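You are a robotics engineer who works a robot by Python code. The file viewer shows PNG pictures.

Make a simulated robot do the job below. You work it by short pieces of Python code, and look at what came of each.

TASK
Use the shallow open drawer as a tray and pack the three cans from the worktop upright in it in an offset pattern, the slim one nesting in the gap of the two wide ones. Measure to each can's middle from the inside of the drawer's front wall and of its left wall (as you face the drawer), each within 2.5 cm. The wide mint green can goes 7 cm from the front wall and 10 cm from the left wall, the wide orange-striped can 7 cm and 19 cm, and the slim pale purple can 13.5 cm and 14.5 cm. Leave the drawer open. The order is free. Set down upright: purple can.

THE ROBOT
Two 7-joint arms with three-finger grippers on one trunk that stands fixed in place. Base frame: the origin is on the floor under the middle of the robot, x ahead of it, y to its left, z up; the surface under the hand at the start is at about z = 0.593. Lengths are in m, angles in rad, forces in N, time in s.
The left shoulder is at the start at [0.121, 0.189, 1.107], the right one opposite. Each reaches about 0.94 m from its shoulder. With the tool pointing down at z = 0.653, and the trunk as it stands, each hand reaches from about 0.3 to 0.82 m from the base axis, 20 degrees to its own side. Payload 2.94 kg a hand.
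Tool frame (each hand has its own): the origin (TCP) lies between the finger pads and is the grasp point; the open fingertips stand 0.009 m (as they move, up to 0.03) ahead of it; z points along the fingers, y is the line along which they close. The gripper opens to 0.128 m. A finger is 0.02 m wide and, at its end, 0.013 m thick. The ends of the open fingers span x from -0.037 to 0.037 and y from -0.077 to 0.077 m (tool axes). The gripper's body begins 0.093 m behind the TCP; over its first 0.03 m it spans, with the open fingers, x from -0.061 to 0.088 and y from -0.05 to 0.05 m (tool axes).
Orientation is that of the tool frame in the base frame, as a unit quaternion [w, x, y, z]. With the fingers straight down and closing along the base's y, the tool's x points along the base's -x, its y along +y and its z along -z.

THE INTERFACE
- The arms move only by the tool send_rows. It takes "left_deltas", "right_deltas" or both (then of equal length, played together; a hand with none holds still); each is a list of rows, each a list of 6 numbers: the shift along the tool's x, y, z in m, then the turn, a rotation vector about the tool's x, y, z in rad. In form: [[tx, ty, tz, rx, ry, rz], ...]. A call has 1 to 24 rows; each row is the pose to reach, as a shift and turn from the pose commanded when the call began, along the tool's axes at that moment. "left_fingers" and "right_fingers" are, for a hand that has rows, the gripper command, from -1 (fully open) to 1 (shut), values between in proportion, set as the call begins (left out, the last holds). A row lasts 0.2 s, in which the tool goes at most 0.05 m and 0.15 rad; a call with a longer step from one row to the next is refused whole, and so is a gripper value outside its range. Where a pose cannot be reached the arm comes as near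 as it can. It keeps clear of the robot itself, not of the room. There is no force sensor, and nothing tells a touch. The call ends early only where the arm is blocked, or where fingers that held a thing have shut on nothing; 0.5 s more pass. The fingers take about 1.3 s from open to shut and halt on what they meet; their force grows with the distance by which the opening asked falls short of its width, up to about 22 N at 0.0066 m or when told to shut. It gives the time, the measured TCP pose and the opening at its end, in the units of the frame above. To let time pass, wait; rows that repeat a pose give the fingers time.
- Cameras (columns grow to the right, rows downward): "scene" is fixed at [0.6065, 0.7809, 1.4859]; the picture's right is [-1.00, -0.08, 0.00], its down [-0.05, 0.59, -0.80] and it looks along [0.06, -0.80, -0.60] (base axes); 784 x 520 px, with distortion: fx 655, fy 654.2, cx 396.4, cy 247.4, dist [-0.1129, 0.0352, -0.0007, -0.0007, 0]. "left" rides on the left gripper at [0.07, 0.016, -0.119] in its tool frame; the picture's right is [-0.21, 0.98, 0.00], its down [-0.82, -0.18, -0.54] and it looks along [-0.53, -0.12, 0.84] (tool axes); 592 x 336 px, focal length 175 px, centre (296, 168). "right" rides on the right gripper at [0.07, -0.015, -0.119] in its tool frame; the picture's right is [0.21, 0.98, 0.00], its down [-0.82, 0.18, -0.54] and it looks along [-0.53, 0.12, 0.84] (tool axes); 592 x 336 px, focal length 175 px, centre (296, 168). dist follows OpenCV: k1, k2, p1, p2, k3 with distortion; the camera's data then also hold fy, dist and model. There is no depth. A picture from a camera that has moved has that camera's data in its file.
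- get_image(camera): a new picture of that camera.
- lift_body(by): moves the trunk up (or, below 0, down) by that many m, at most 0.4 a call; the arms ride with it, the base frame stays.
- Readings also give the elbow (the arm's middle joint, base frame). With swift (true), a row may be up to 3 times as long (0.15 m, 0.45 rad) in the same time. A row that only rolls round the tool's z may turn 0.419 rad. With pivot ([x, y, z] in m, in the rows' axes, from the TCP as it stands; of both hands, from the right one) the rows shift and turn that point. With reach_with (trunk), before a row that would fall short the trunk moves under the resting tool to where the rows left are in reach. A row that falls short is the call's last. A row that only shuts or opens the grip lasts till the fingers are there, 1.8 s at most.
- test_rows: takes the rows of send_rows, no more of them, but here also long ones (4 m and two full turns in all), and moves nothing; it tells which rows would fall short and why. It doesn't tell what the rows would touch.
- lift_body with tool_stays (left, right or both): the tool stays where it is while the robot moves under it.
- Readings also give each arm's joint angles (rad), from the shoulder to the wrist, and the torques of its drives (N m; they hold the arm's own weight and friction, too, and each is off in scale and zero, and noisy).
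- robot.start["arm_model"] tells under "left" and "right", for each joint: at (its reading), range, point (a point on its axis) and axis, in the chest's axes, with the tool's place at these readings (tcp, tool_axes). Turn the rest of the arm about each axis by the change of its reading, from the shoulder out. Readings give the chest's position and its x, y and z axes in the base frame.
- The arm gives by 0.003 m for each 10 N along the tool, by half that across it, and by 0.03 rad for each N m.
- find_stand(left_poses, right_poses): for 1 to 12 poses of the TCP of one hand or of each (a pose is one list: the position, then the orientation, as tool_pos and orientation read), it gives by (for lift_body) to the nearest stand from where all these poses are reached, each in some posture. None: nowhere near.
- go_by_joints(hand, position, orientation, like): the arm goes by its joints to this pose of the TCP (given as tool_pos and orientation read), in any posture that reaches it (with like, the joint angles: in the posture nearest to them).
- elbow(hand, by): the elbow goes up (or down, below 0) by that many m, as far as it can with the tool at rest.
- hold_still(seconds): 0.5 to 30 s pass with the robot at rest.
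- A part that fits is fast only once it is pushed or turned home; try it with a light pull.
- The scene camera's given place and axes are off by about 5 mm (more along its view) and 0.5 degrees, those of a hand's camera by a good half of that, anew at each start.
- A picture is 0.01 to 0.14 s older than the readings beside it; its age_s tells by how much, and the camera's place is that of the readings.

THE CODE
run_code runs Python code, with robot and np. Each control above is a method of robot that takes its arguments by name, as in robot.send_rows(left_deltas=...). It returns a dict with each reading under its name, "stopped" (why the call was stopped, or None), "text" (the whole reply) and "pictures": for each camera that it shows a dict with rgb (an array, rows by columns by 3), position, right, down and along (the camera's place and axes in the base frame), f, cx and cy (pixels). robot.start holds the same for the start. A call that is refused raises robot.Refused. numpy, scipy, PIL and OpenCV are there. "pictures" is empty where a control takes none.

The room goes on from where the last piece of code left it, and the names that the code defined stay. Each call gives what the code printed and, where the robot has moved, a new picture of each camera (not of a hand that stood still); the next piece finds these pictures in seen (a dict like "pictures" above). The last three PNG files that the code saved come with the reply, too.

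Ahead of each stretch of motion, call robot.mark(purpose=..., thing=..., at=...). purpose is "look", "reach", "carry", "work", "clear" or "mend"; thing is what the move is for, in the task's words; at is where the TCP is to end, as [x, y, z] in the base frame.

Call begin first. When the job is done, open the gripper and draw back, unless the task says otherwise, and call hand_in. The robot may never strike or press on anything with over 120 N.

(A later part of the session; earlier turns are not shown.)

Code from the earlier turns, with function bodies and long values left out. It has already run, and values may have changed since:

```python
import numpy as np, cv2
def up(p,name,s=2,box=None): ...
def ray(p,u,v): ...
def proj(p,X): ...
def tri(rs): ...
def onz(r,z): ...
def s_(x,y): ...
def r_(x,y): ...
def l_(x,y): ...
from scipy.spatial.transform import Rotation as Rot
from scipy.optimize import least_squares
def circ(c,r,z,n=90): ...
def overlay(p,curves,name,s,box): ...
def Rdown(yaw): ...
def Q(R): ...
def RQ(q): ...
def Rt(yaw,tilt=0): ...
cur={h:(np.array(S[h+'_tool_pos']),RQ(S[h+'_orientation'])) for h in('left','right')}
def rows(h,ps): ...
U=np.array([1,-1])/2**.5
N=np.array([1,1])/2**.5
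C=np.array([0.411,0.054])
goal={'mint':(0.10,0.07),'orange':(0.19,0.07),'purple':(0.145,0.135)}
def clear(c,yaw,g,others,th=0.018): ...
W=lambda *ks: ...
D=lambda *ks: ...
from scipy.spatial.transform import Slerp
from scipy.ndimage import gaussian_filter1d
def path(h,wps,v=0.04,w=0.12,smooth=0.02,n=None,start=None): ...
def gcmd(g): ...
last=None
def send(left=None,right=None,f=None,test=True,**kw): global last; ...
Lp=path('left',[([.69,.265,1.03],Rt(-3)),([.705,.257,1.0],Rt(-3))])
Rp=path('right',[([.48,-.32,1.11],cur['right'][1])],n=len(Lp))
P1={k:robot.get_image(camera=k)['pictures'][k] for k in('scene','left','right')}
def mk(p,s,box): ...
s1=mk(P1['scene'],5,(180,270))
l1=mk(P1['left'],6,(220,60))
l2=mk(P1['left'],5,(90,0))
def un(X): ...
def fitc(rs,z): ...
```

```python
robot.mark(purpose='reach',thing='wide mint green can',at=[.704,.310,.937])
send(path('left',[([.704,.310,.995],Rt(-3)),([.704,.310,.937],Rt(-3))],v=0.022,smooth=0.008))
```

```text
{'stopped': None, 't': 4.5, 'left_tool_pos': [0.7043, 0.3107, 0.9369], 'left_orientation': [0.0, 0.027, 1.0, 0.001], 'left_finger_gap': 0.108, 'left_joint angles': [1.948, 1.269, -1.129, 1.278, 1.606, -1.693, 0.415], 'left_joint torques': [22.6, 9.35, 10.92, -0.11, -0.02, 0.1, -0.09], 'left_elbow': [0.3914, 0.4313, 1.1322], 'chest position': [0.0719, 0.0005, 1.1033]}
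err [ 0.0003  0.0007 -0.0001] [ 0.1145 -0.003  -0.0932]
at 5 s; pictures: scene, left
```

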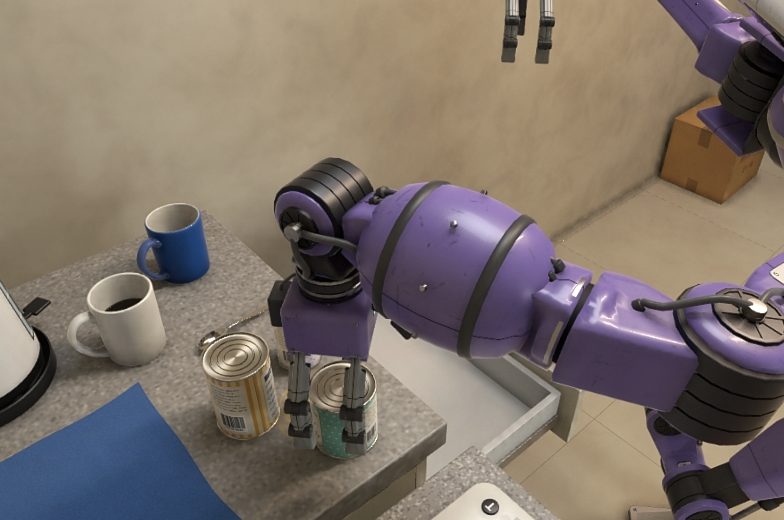

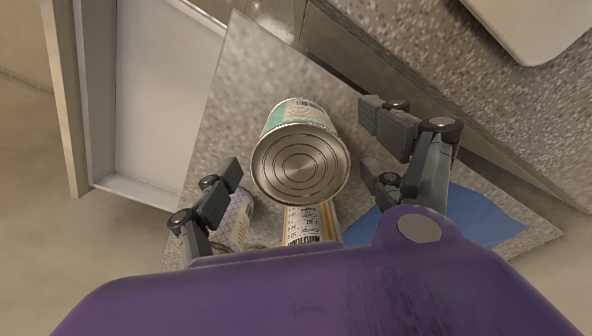

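```python
P2=dict(seen)
overlay(P2['left'],[circ([.704,.312],.0367,z) for z in(.868,.949)],'l.png',6,(210,0,400,230))
overlay(P2['scene'],[circ([.704,.312],.0367,z) for z in(.868,.949)]+[cur['left'][0]+cur['left'][1].apply([[-.037,.067,.016],[.037,.067,.016]])],'s.png',6,(260,330,400,470))
```

```text
at 5 s; pictures: l.png, s.png
```

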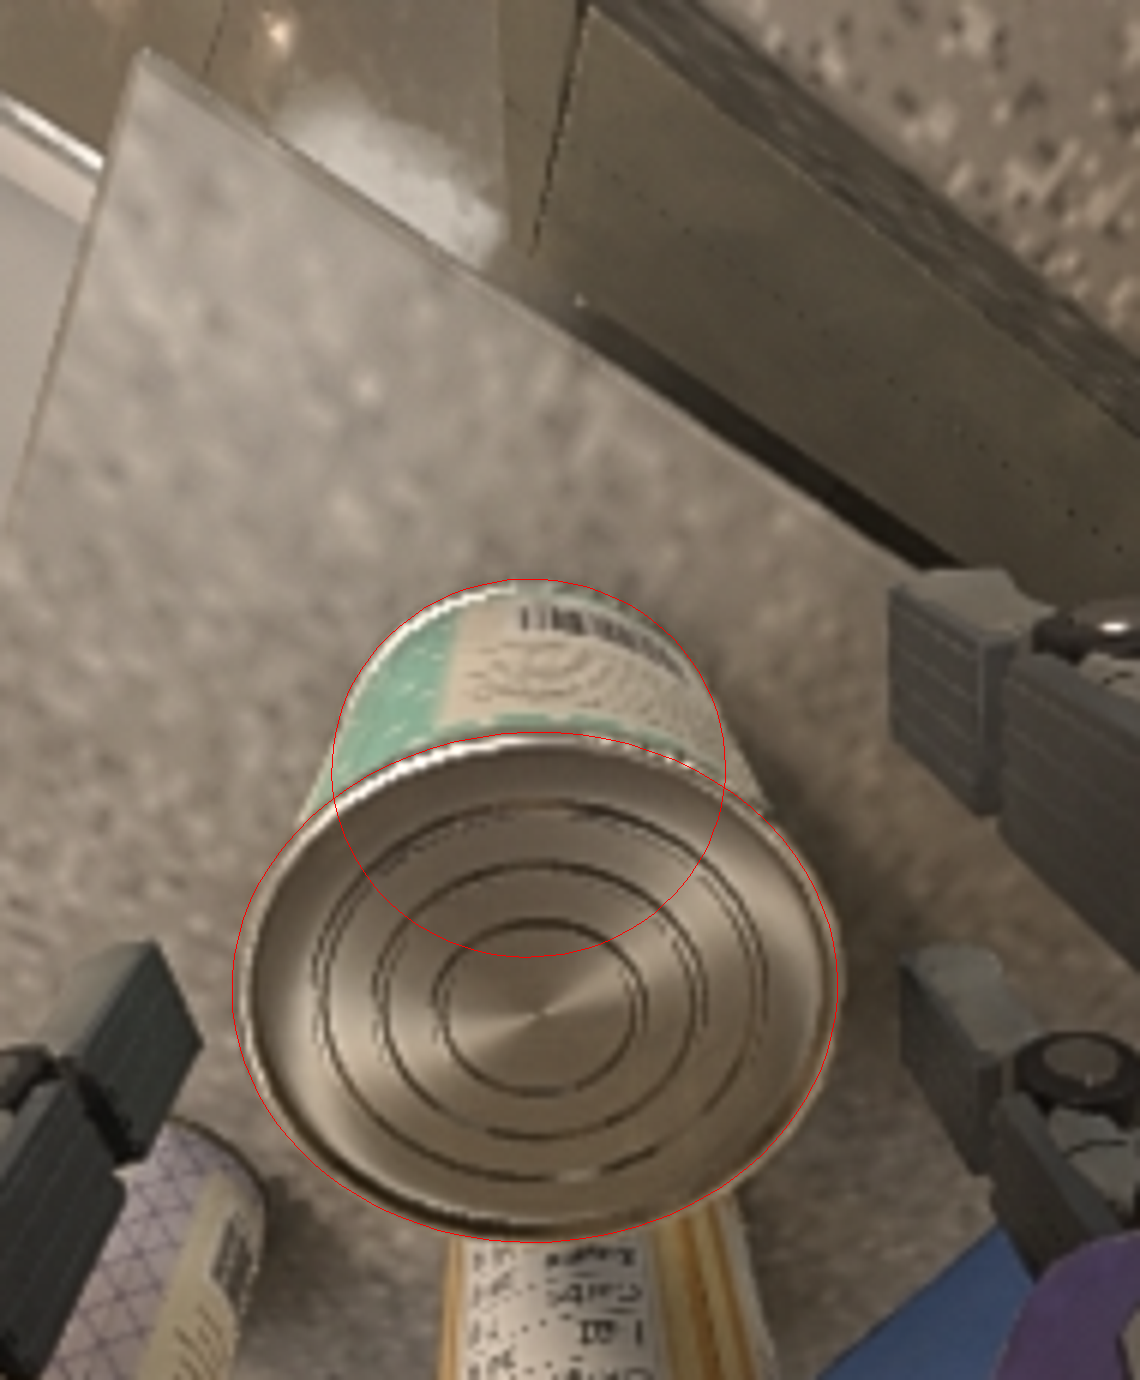

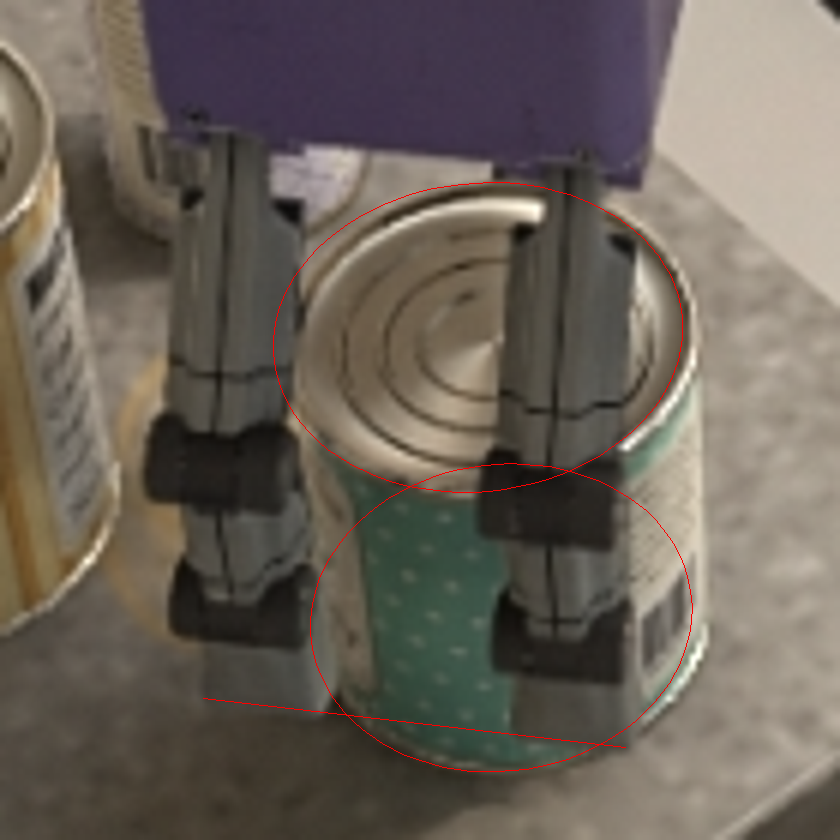

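```python
send([cur['left']],f=1.0,test=False)
```

```text
{'stopped': None, 't': 5.8, 'left_tool_pos': [0.7044, 0.3105, 0.9366], 'left_orientation': [0.0, 0.027, 1.0, 0.001], 'left_finger_gap': 0.0706, 'left_joint angles': [1.972, 1.276, -1.164, 1.279, 1.625, -1.681, 0.414], 'left_joint torques': [22.69, 8.26, 10.88, -0.24, 0.04, 0.0, -0.04], 'left_elbow': [0.3916, 0.4328, 1.1375], 'chest position': [0.0729, 0.0001, 1.1024]}
err [ 0.0004  0.0005 -0.0004] [ 0.1145 -0.003  -0.0932]
at 6 s; pictures: scene, left
```

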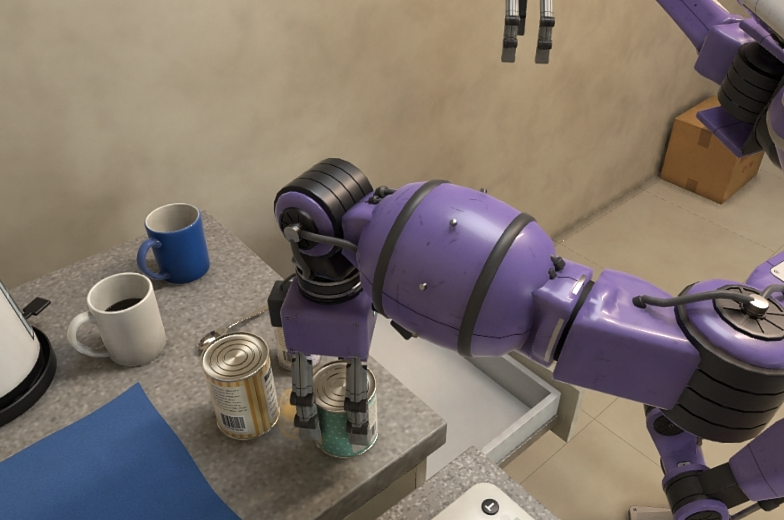

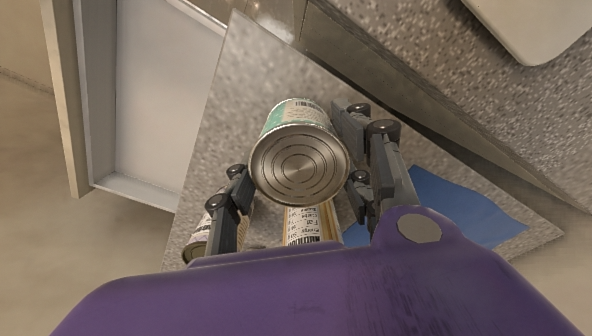

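```python
P3=dict(seen)
robot.mark(purpose='carry',thing='wide mint green can',at=[.532,.031,.662])
Lp=path('left',[([.700,.305,.99],Rt(-3)),([.57,.14,.99],Rt(8)),([.532,.031,.80],Rt(20)),([.532,.031,.69],Rt(20))],v=0.04,smooth=0.022)
print(len(Lp));print(np.array([[*un(p),p[2]] for p,_ in Lp]))
send(Lp)
```

```text
18
[[0.0264 0.3865 0.9493]
 [0.027  0.3809 0.9715]
 [0.0297 0.358  0.9882]
 [0.034  0.3219 0.99  ]
 [0.0384 0.2843 0.99  ]
 [0.0429 0.2466 0.99  ]
 [0.0474 0.2092 0.9896]
 [0.0529 0.1765 0.9816]
 [0.0607 0.1548 0.9557]
 [0.0692 0.1369 0.9235]
 [0.0777 0.1192 0.8911]
 [0.0863 0.1014 0.8587]
 [0.0947 0.0841 0.8262]
 [0.1005 0.072  0.7921]
 [0.1018 0.0694 0.755 ]
 [0.1018 0.0693 0.7225]
 [0.1018 0.0693 0.7008]
 [0.1018 0.0693 0.69  ]]
{'stopped': None, 't': 9.9, 'left_tool_pos': [0.5337, 0.03, 0.6893], 'left_orientation': [0.0, -0.173, 0.985, 0.001], 'left_finger_gap': 0.0706, 'left_joint angles': [1.723, 0.89, -1.389, 1.838, 1.265, -1.36, 1.721], 'left_joint torques': [23.79, 6.61, 12.35, 2.98, 0.18, -0.01, -0.09], 'left_elbow': [0.4377, 0.3429, 1.0068], 'chest position': [0.0711, 0.0004, 1.1035]}
err [ 0.0017 -0.001  -0.0007] [ 0.1128  0.0199 -0.077 ]
at 10 s; pictures: scene, left
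```

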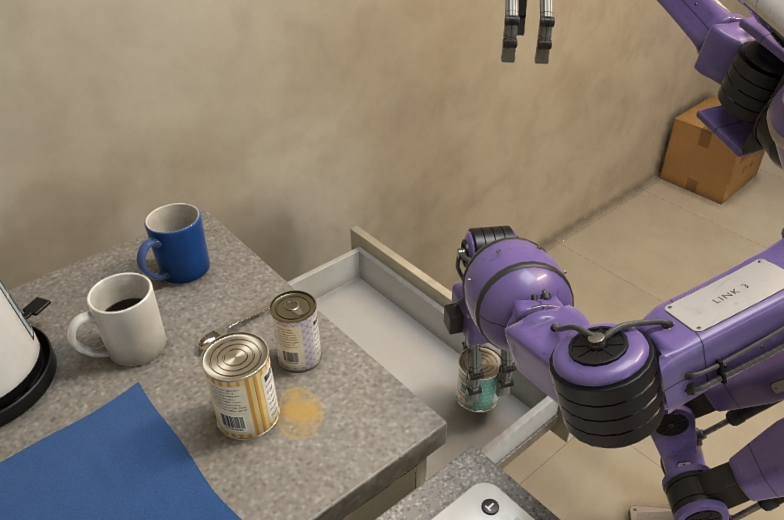

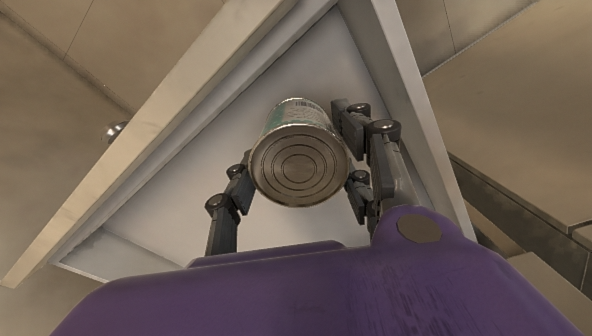

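```python
P4=dict(seen)
def D3(u,n,z):return np.r_[C+U*u+N*n,z]
def seg(a,b,n=30):return np.linspace(a,b,n)
def drawer_curves(zf=.593,zt=.66):
    return [seg(D3(0,0,z),D3(.511,0,z)) for z in(zf,zt)]+[seg(D3(0,0,z),D3(0,.3,z)) for z in(zf,zt)]+[seg(D3(.511,0,z),D3(.511,.3,z)) for z in(zf,zt)]
overlay(P4['left'],drawer_curves(),'l.png',3,(20,0,520,300))
g=P4['left']['rgb'].astype(float);g=np.clip((g-40)*2.2,0,255).astype(np.uint8)
up({'rgb':g},'l2.png',3,(20,0,520,300))
overlay(P4['scene'],drawer_curves(),'s.png',4,(280,210,600,490))
```

```text
at 10 s; pictures: l.png, l2.png, s.png
```

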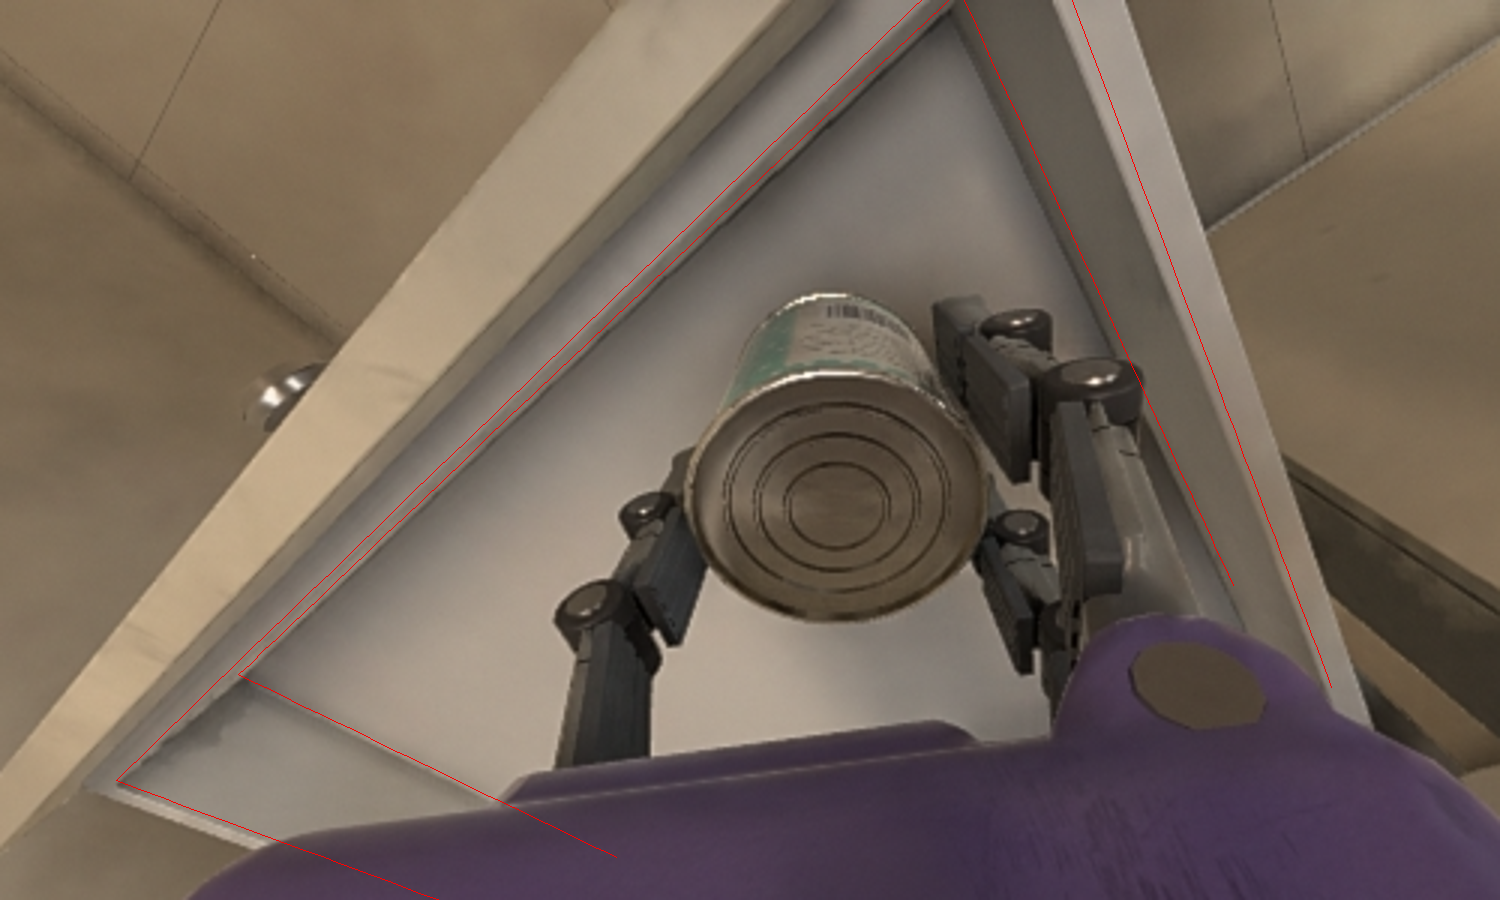

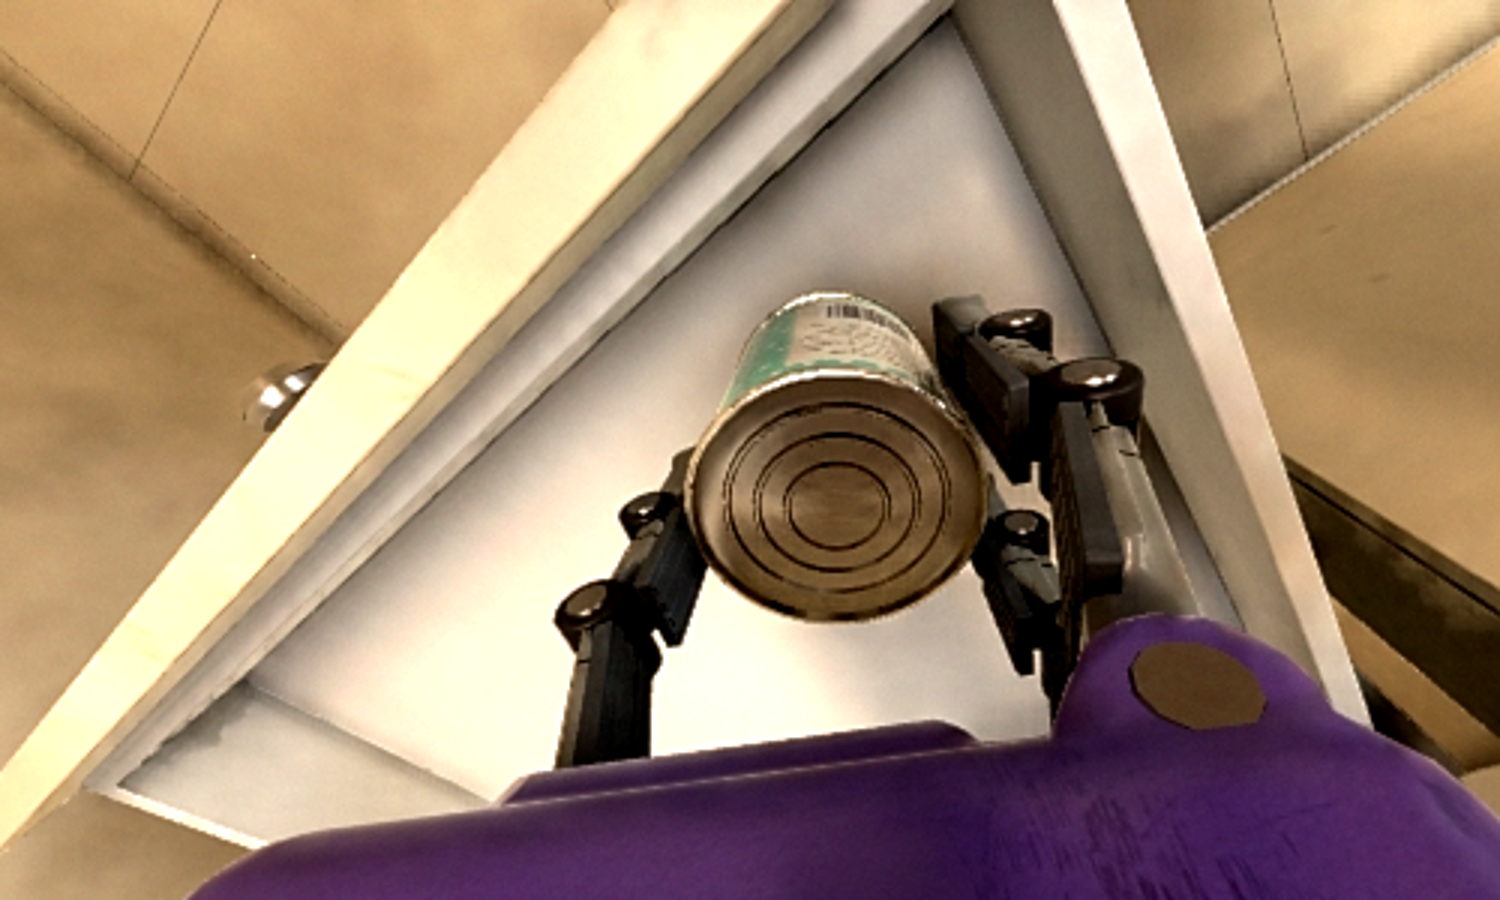

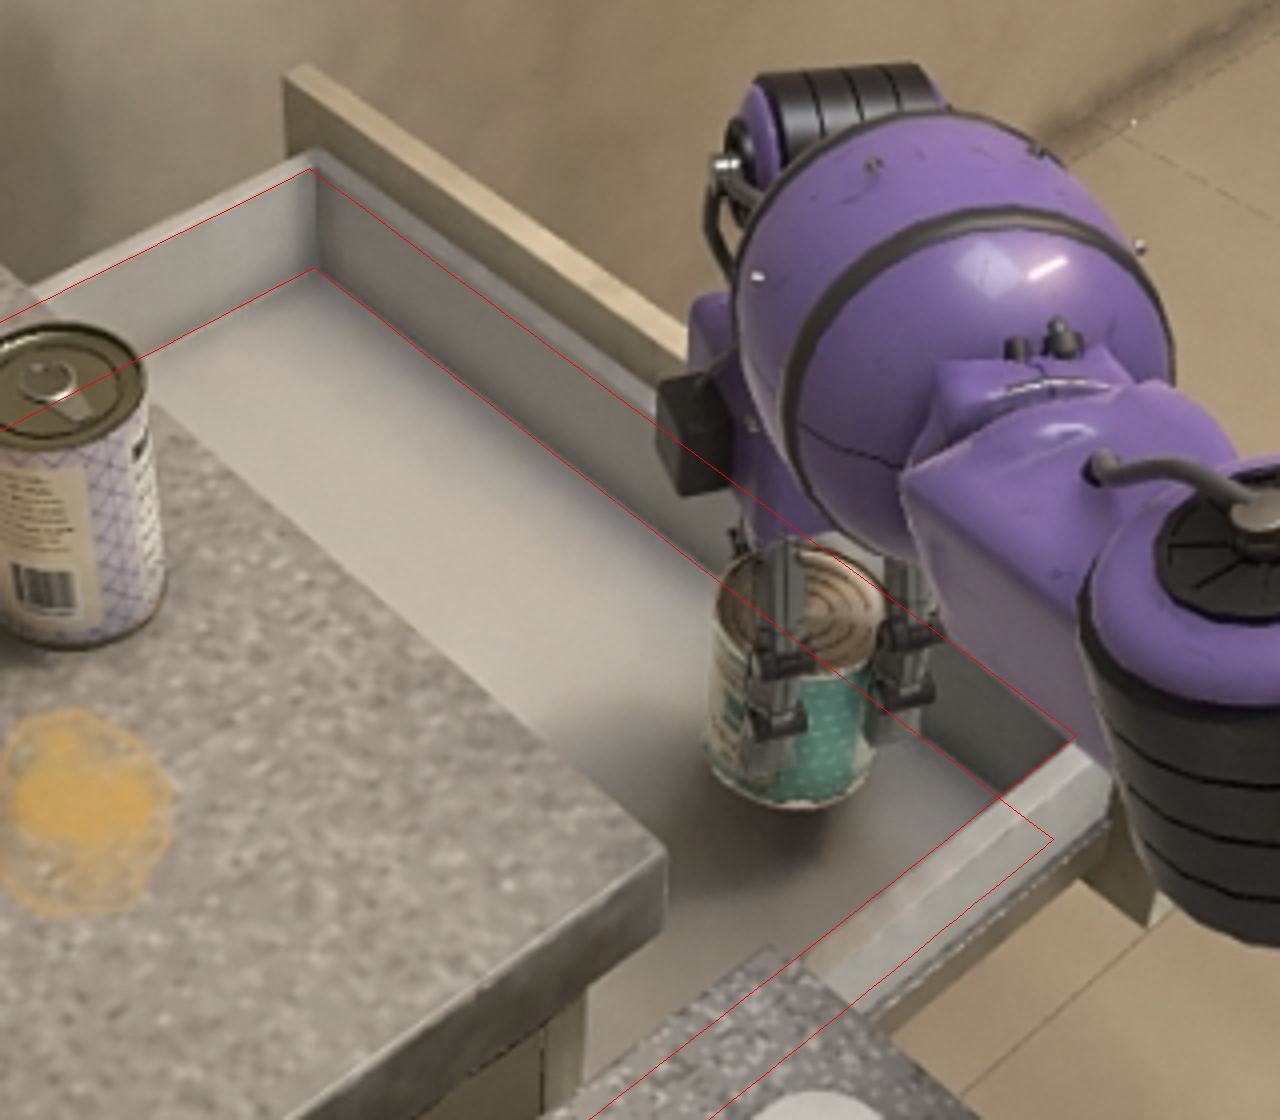

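```python
l4=mk(P4['left'],3,(20,0))
print('front foot',[un(onz(l4(*q),.593)) for q in[(950,14),(770,178),(600,338),(250,678)]])
print('left foot',[un(onz(l4(*q),.593)) for q in[(952,14),(1040,200),(1110,345),(1232,605)]])
print('left top',[un(onz(l4(*q),.66)) for q in[(1053,2),(1192,350),(1322,680)]])
print('FRbot',tri([l4(247,680),l2(272,791),l_(190,710)]),tri([l4(247,680),s_(567,262),r_(163,473)]))
print('FLbot',tri([l4(952,14),r_(692,83)]))
l3=mk(P2['left'],6,(210,0))
print('corner',tri([l3(143,47),l2(1029,19),l_(712,545)]))
print('mint top',tri([l3(540,1014),l1(783,377)]))
top=[l4(*q) for q in[(686,495),(838,622),(989,497),(838,371),(730,585),(945,410)]]
bot=[l4(*q) for q in[(830,293),(770,315),(895,317)]]
for z in(.699,.701,.703):
    c=fitc(top,z);print(z,c,un(c),[[round(np.linalg.norm(onz(r,zb)[:2]-c[:2]),4) for r in bot] for zb in(.617,.621)])
```

```text
front foot [array([0.0051, 0.003 ]), array([0.0773, 0.0019]), array([0.169 , 0.0017]), array([0.5088, 0.0055])]
left foot [array([0.0046, 0.0034]), array([0.0046, 0.0659]), array([0.0042, 0.1315]), array([0.0046, 0.3147])]
left top [array([0.0034, 0.0172]), array([0.0028, 0.1104]), array([0.0024, 0.292 ])]
FRbot (array([ 0.7799, -0.3087,  0.5902]), [0.0008, 0.0022, 0.0028]) (array([ 0.7711, -0.3055,  0.594 ]), [0.0048, 0.0005, 0.0049])
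FLbot (array([0.4094, 0.0568, 0.5807]), [0.005, 0.005])
corner (array([0.59  , 0.2882, 0.8663]), [0.0008, 0.0013, 0.0009])
mint top (array([0.705 , 0.3126, 0.945 ]), [0.0001, 0.0001])
0.699 [0.5353 0.0326 0.0381] [0.103  0.0728] [[np.float64(0.0384), np.float64(0.0385), np.float64(0.0372)], [np.float64(0.0391), np.float64(0.039), np.float64(0.0377)]]
0.701 [0.534  0.0324 0.0374] [0.1022 0.0717] [[np.float64(0.037), np.float64(0.0374), np.float64(0.0361)], [np.float64(0.0378), np.float64(0.0379), np.float64(0.0366)]]
0.703 [0.5327 0.0322 0.0367] [0.1015 0.0706] [[np.float64(0.0357), np.float64(0.0364), np.float64(0.0351)], [np.float64(0.0365), np.float64(0.0368), np.float64(0.0355)]]
at 10 s; pictures: none, as the robot has not moved
```

```python
C=C+U*.003+N*.002
T={k:C+U*a+N*b for k,(a,b) in goal.items()};print(T)
send(path('left',[([.532,.031,.6615],Rt(20))],v=0.012))
```

```text
{'mint': array([0.5347, 0.0321]), 'orange': array([ 0.5984, -0.0316]), 'purple': array([0.6125, 0.0462])}
{'stopped': None, 't': 11.0, 'left_tool_pos': [0.5312, 0.0305, 0.6605], 'left_orientation': [0.0, -0.173, 0.985, 0.001], 'left_finger_gap': 0.0706, 'left_joint angles': [1.682, 0.864, -1.405, 1.794, 1.223, -1.326, 1.707], 'left_joint torques': [23.47, 7.03, 12.21, 4.05, 0.08, 0.05, -0.01], 'left_elbow': [0.4358, 0.3413, 0.994], 'chest position': [0.0712, 0.0003, 1.1034]}
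err [-0.0008 -0.0005 -0.001 ] [ 0.1128  0.0199 -0.077 ]
at 11 s; pictures: scene, left
```

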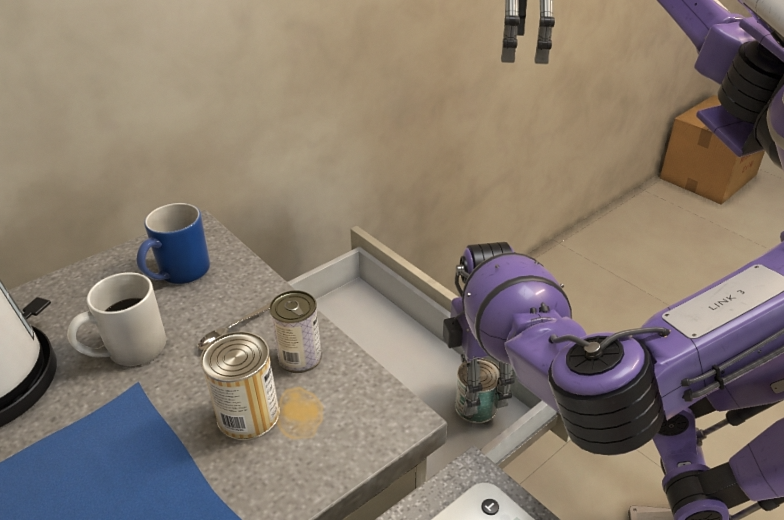

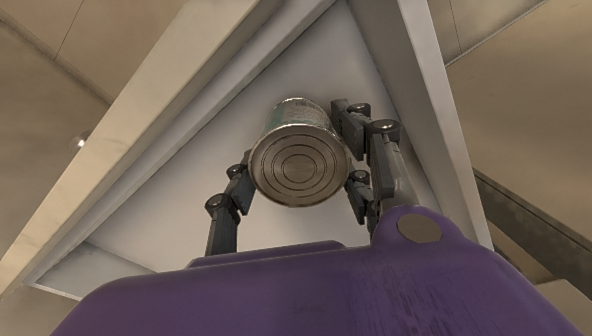

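```python
P5=dict(seen)
send([(np.array([.533,.031,.658]),Rt(20))])
```

```text
{'stopped': None, 't': 11.5, 'left_tool_pos': [0.5324, 0.031, 0.6593], 'left_orientation': [0.0, -0.173, 0.985, 0.001], 'left_finger_gap': 0.0706, 'left_joint angles': [1.681, 0.86, -1.405, 1.785, 1.223, -1.323, 1.702], 'left_joint torques': [21.65, 6.86, 11.16, 3.24, -0.2, 0.11, -0.02], 'left_elbow': [0.433, 0.3374, 0.9896], 'chest position': [0.0707, 0.0003, 1.1035]}
err [-0.0006  0.      0.0013] [ 0.1128  0.0199 -0.077 ]
at 12 s; pictures: scene
```

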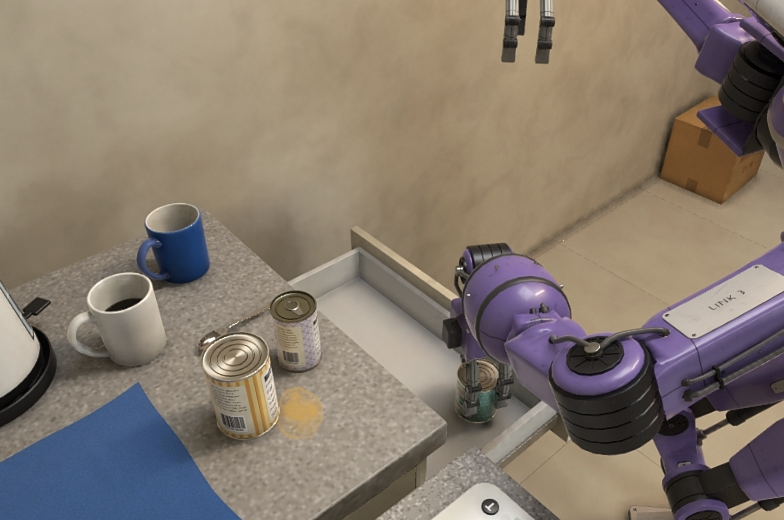

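```python
robot.mark(purpose='clear',thing='wide mint green can',at=[.533,.031,.73])
send([cur['left']],f=gcmd(.094),test=False)
robot.mark(purpose='reach',thing='slim pale purple can',at=[.782,.196,.943])
Lp=path('left',[([.533,.031,.77],Rt(20)),([.63,.07,1.0],Rt(40)),([.765,.176,.998],Rt(50))],v=0.045,smooth=0.025)
print(len(Lp));print(np.array([[*un(p),p[2]] for p,_ in Lp]))
send(Lp)
```

```text
{'stopped': None, 't': 12.3, 'left_tool_pos': [0.5331, 0.0292, 0.6565], 'left_orientation': [0.0, -0.173, 0.985, 0.001], 'left_finger_gap': 0.0939, 'left_joint angles': [1.677, 0.859, -1.405, 1.784, 1.22, -1.321, 1.702], 'left_joint torques': [21.8, 6.85, 10.68, 3.48, 0.01, 0.0, 0.0], 'left_elbow': [0.4321, 0.3382, 0.9893], 'chest position': [0.0707, 0.0003, 1.1035]}
err [ 0.0001 -0.0018 -0.0015] [ 0.1128  0.0199 -0.077 ]
15
[[0.0995 0.068  0.6721]
 [0.0995 0.068  0.7002]
 [0.0998 0.0687 0.7422]
 [0.1026 0.0752 0.7828]
 [0.1088 0.0896 0.8216]
 [0.1156 0.1057 0.86  ]
 [0.1224 0.1217 0.8984]
 [0.1293 0.1378 0.9368]
 [0.1361 0.1549 0.9736]
 [0.1422 0.1816 0.9959]
 [0.1474 0.221  0.9992]
 [0.1524 0.2628 0.9988]
 [0.1567 0.2987 0.9984]
 [0.1596 0.3226 0.9981]
 [0.161  0.3346 0.998 ]]
{'stopped': None, 't': 15.7, 'left_tool_pos': [0.7639, 0.1759, 0.999], 'left_orientation': [-0.003, -0.423, 0.906, -0.001], 'left_finger_gap': 0.0939, 'left_joint angles': [2.066, 0.841, -0.859, 0.904, 1.314, -1.927, 1.356], 'left_joint torques': [27.99, 8.37, 8.24, 2.93, -0.02, 0.04, -0.03], 'left_elbow': [0.4727, 0.2983, 1.1278], 'chest position': [0.071, 0.0002, 1.1032]}
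err [-0.0011 -0.0001  0.001 ] [-0.2492  0.2632  0.0546]
at 16 s; pictures: scene, left
```

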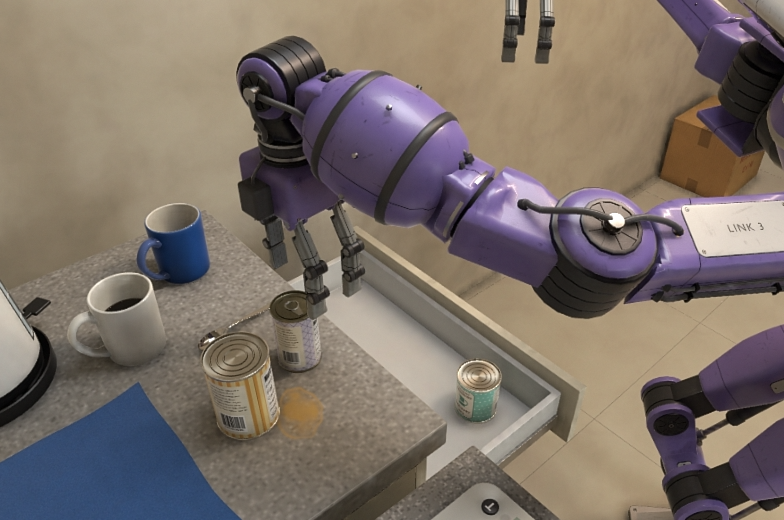

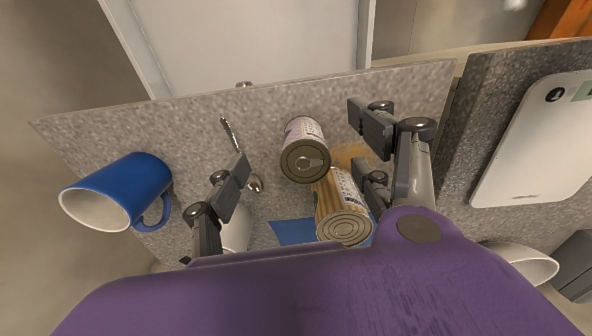

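```python
P6=dict(seen)
overlay(P6['left'],[circ([.780,.1975],.029,z) for z in(.868,.955)]+[circ([.823,.296],.037,z) for z in(.868,.968)],'l.png',8,(250,100,400,255))
```

```text
at 16 s; pictures: l.png
```

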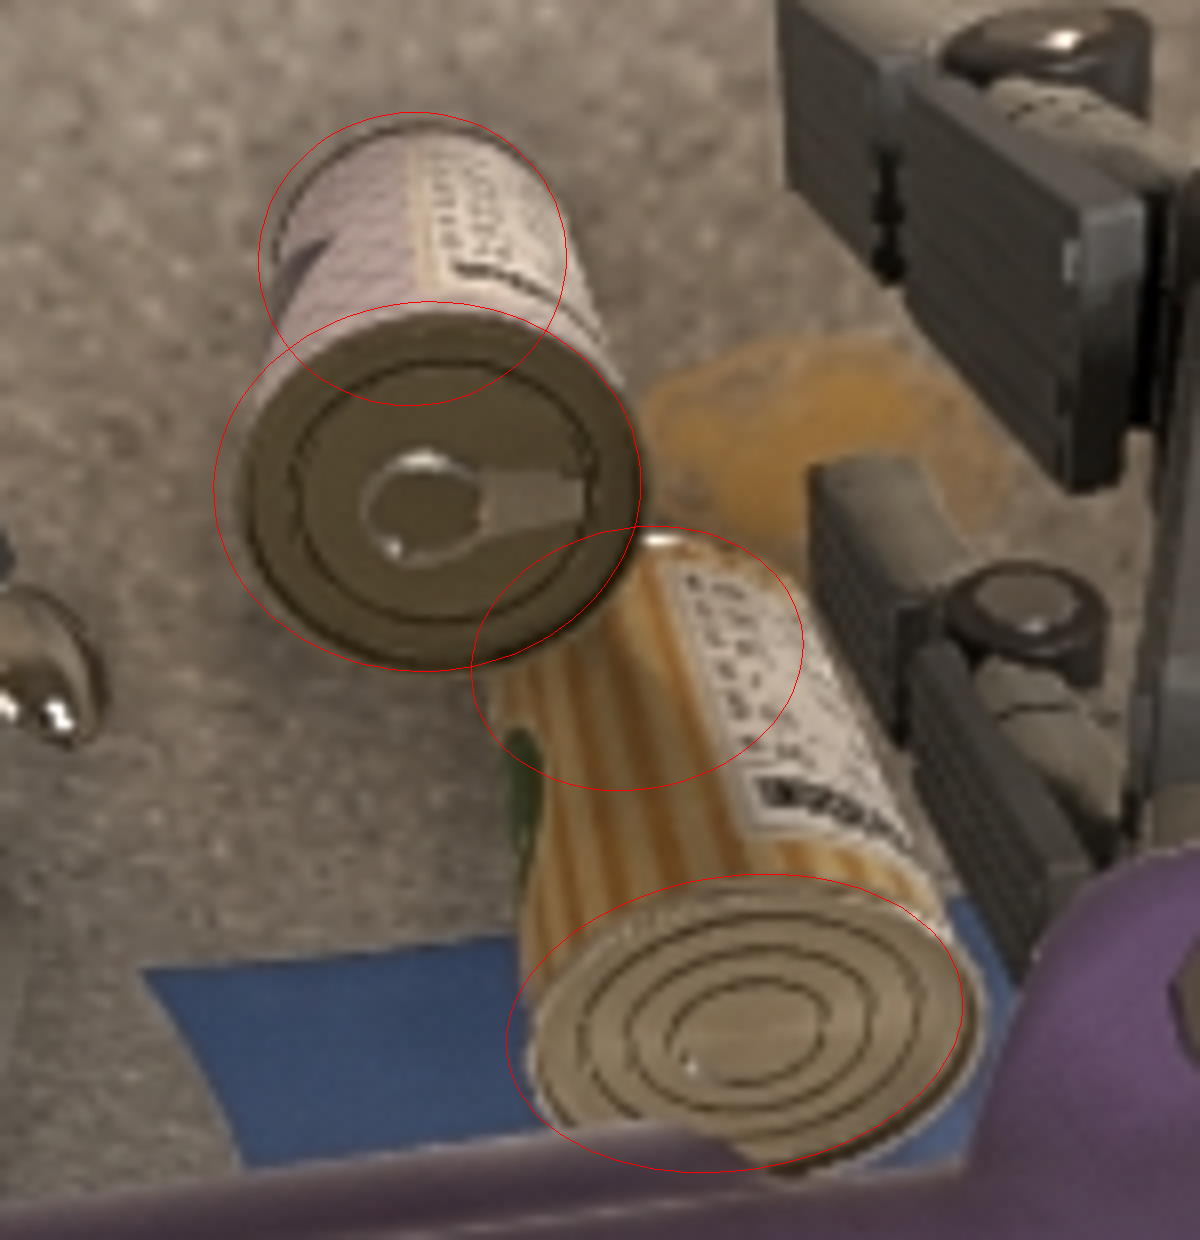

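```python
l6=mk(P6['left'],8,(250,100))
print(fitc([l6(*q) for q in[(234,490),(440,308),(650,485),(440,676)]],.955),fitc([l6(*q) for q in[(528,1055),(780,878),(987,1015),(810,1175)]],.968))
send(path('left',[([.7812,.1968,.975],Rt(50)),([.7812,.1968,.943],Rt(50))],v=0.018,smooth=0.006))
```

```text
[0.7795 0.1996 0.0287] [0.8223 0.3007 0.0379]
{'stopped': None, 't': 17.6, 'left_tool_pos': [0.7798, 0.1971, 0.9426], 'left_orientation': [0.001, -0.422, 0.906, 0.001], 'left_finger_gap': 0.0939, 'left_joint angles': [1.993, 0.829, -0.864, 0.848, 1.272, -1.834, 1.286], 'left_joint torques': [28.26, 8.13, 7.8, 3.02, 0.01, 0.06, -0.08], 'left_elbow': [0.4679, 0.302, 1.0985], 'chest position': [0.0708, 0.0003, 1.1033]}
err [-0.0014  0.0003 -0.0004] [ 0.1524 -0.0555 -0.0493]
at 18 s; pictures: scene, left
```

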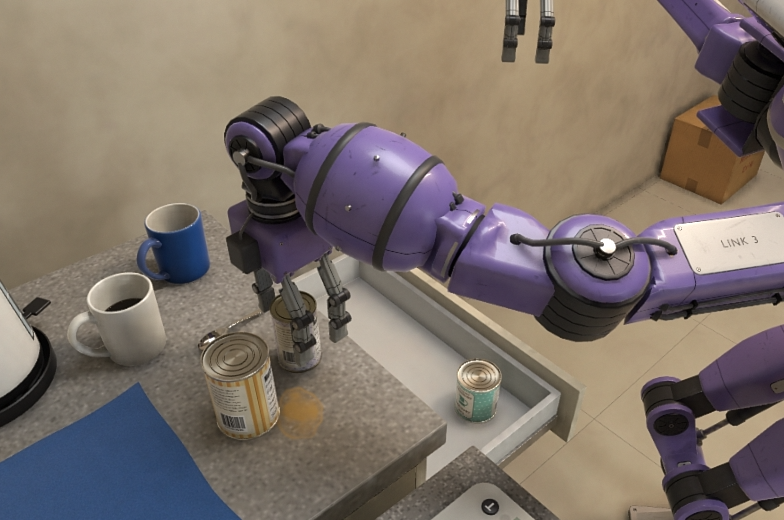

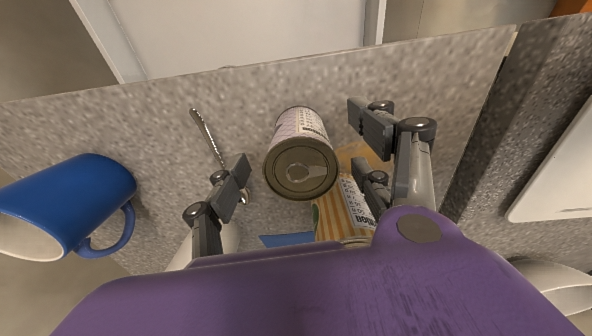

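```python
P7=dict(seen)
send([cur['left']],f=1.0,test=False)
```

```text
{'stopped': None, 't': 19.1, 'left_tool_pos': [0.78, 0.197, 0.9427], 'left_orientation': [0.001, -0.422, 0.906, 0.001], 'left_finger_gap': 0.0514, 'left_joint angles': [1.993, 0.829, -0.864, 0.848, 1.272, -1.834, 1.285], 'left_joint torques': [28.51, 8.34, 7.92, 3.36, 0.06, -0.02, -0.04], 'left_elbow': [0.4699, 0.2989, 1.0999], 'chest position': [0.0709, 0.0003, 1.1033]}
err [-0.0012  0.0002 -0.0003] [ 0.1524 -0.0555 -0.0493]
at 19 s; pictures: scene, left
```

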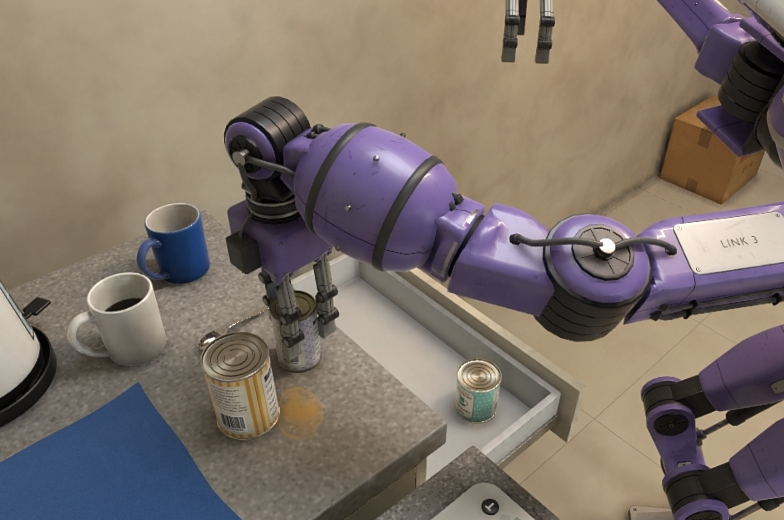

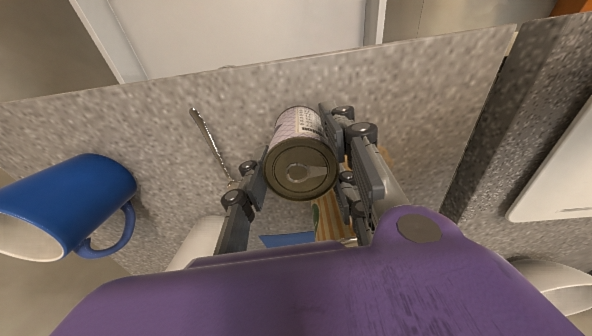

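```python
robot.mark(purpose='carry',thing='slim pale purple can',at=[.612,.043,.664])
Lp=path('left',[([.772,.188,.992],Rt(50)),([.622,.053,.992],Rt(18)),([.612,.043,.80],Rt(-5)),([.612,.043,.765],Rt(-5))],v=0.04,smooth=0.022)
print(len(Lp));print(np.array([[*un(p),p[2]] for p,_ in Lp]))
send(Lp)
```

```text
15
[[0.1577 0.3573 0.9548]
 [0.1574 0.3484 0.9759]
 [0.1561 0.3221 0.9906]
 [0.1542 0.2855 0.992 ]
 [0.1522 0.2478 0.992 ]
 [0.1503 0.2101 0.992 ]
 [0.1483 0.1736 0.9907]
 [0.1471 0.1494 0.9761]
 [0.1469 0.1429 0.9425]
 [0.1469 0.1401 0.9049]
 [0.1469 0.1373 0.8673]
 [0.1469 0.1346 0.8296]
 [0.1469 0.1329 0.7973]
 [0.1469 0.1325 0.7758]
 [0.1469 0.1324 0.765 ]]
{'stopped': None, 't': 22.6, 'left_tool_pos': [0.6128, 0.0427, 0.7654], 'left_orientation': [0.0, 0.044, 0.999, 0.002], 'left_finger_gap': 0.0514, 'left_joint angles': [1.772, 0.881, -1.196, 1.646, 1.365, -1.52, 1.066], 'left_joint torques': [25.07, 7.78, 12.1, 2.5, 0.02, -0.1, -0.01], 'left_elbow': [0.4503, 0.3377, 1.0269], 'chest position': [0.0726, -0.0001, 1.1033]}
err [ 0.0008 -0.0003  0.0004] [ 0.229  -0.01   -0.0438]
at 23 s; pictures: scene, left
```

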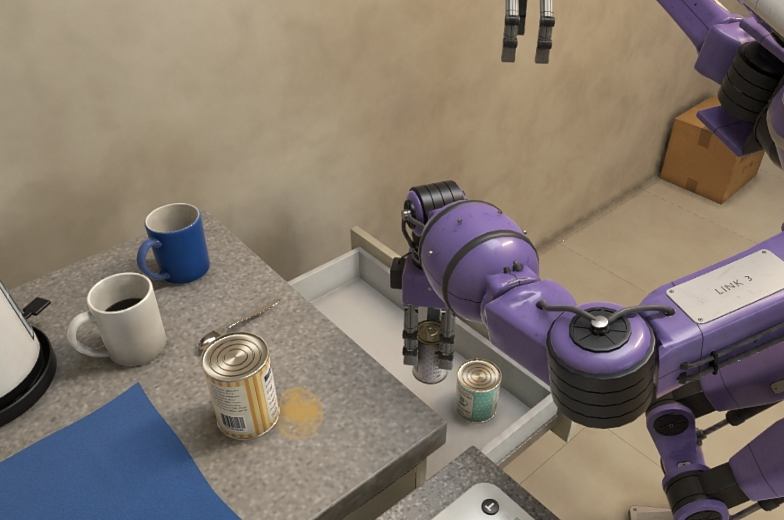

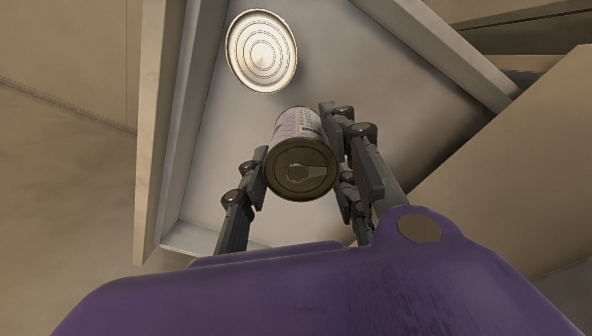

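```python
P8=dict(seen)
overlay(P8['left'],drawer_curves(.591,.66)+[circ(T['mint'],.0367,.672)]+[circ(T['purple'],.0285,z) for z in(.778,.691)],'l.png',4,(140,0,530,260))
l8=mk(P8['left'],1,(0,0))
c=fitc([l8(*q) for q in[(225,45),(257,8.5),(297,58),(267,92.5)]],.672);print(c,un(c))
```

```text
[0.5322 0.0307 0.0362] [0.0991 0.0672]
at 23 s; pictures: l.png
```

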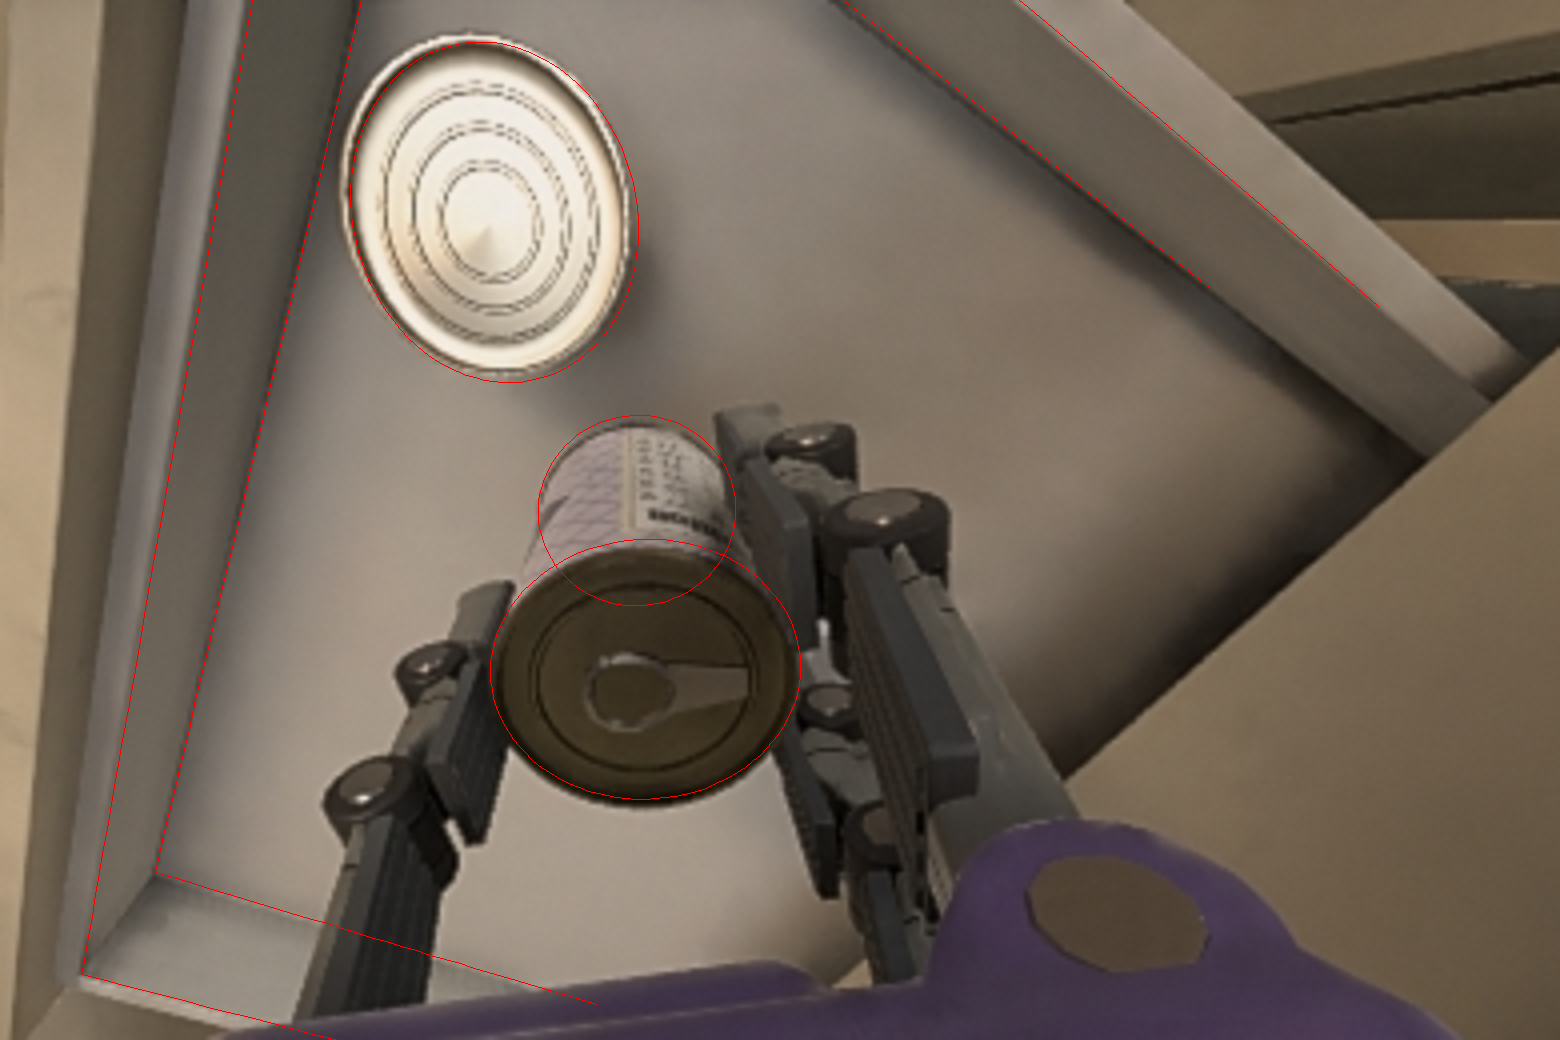

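```python
zs=[.755,.735,.712,.692,.678,.670,.666,.6642]
send([(np.array([.611,.043,z]),Rt(-5)) for z in zs])
```

```text
{'stopped': None, 't': 24.4, 'left_tool_pos': [0.6106, 0.0424, 0.6665], 'left_orientation': [0.0, 0.044, 0.999, 0.002], 'left_finger_gap': 0.0514, 'left_joint angles': [1.646, 0.798, -1.246, 1.525, 1.239, -1.391, 1.019], 'left_joint torques': [22.56, 6.22, 10.66, 2.69, 0.04, 0.29, -0.06], 'left_elbow': [0.4357, 0.3203, 0.9752], 'chest position': [0.0722, 0.0, 1.1033]}
err [-0.0004 -0.0006  0.0023] [ 0.229  -0.01   -0.0438]
at 24 s; pictures: scene, left
```

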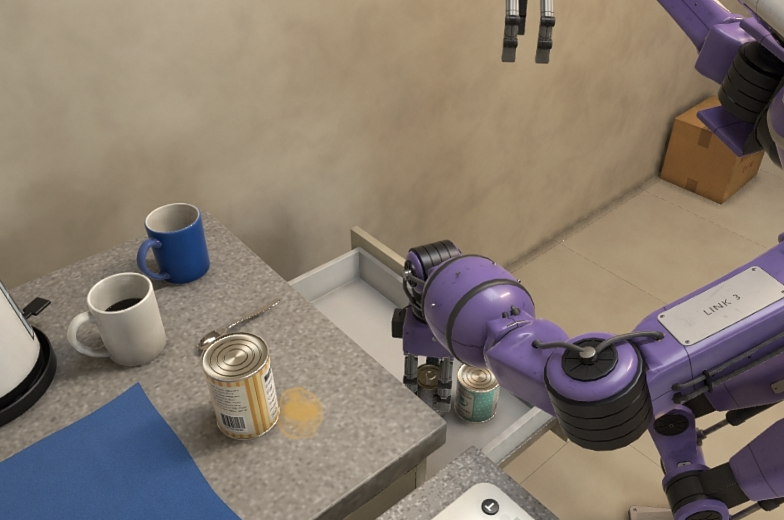

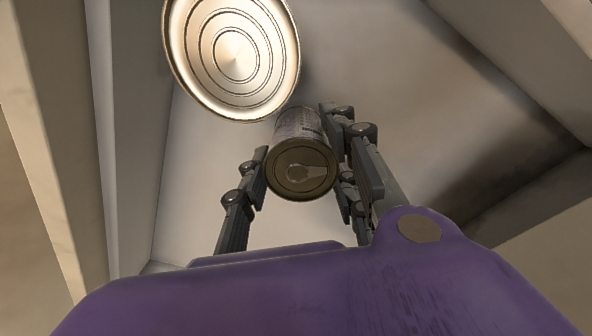

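```python
P9=dict(seen)
overlay(P9['left'],drawer_curves(.591,.66)+[circ(c,.0364,.672)],'l.png',2.5,(0,0,592,336))
a=np.hstack([P[ 'scene']['rgb'][330:460,400:600] for P in(P8,P9)])
up({'rgb':a},'s.png',4)
```

```text
at 24 s; pictures: l.png, s.png
```

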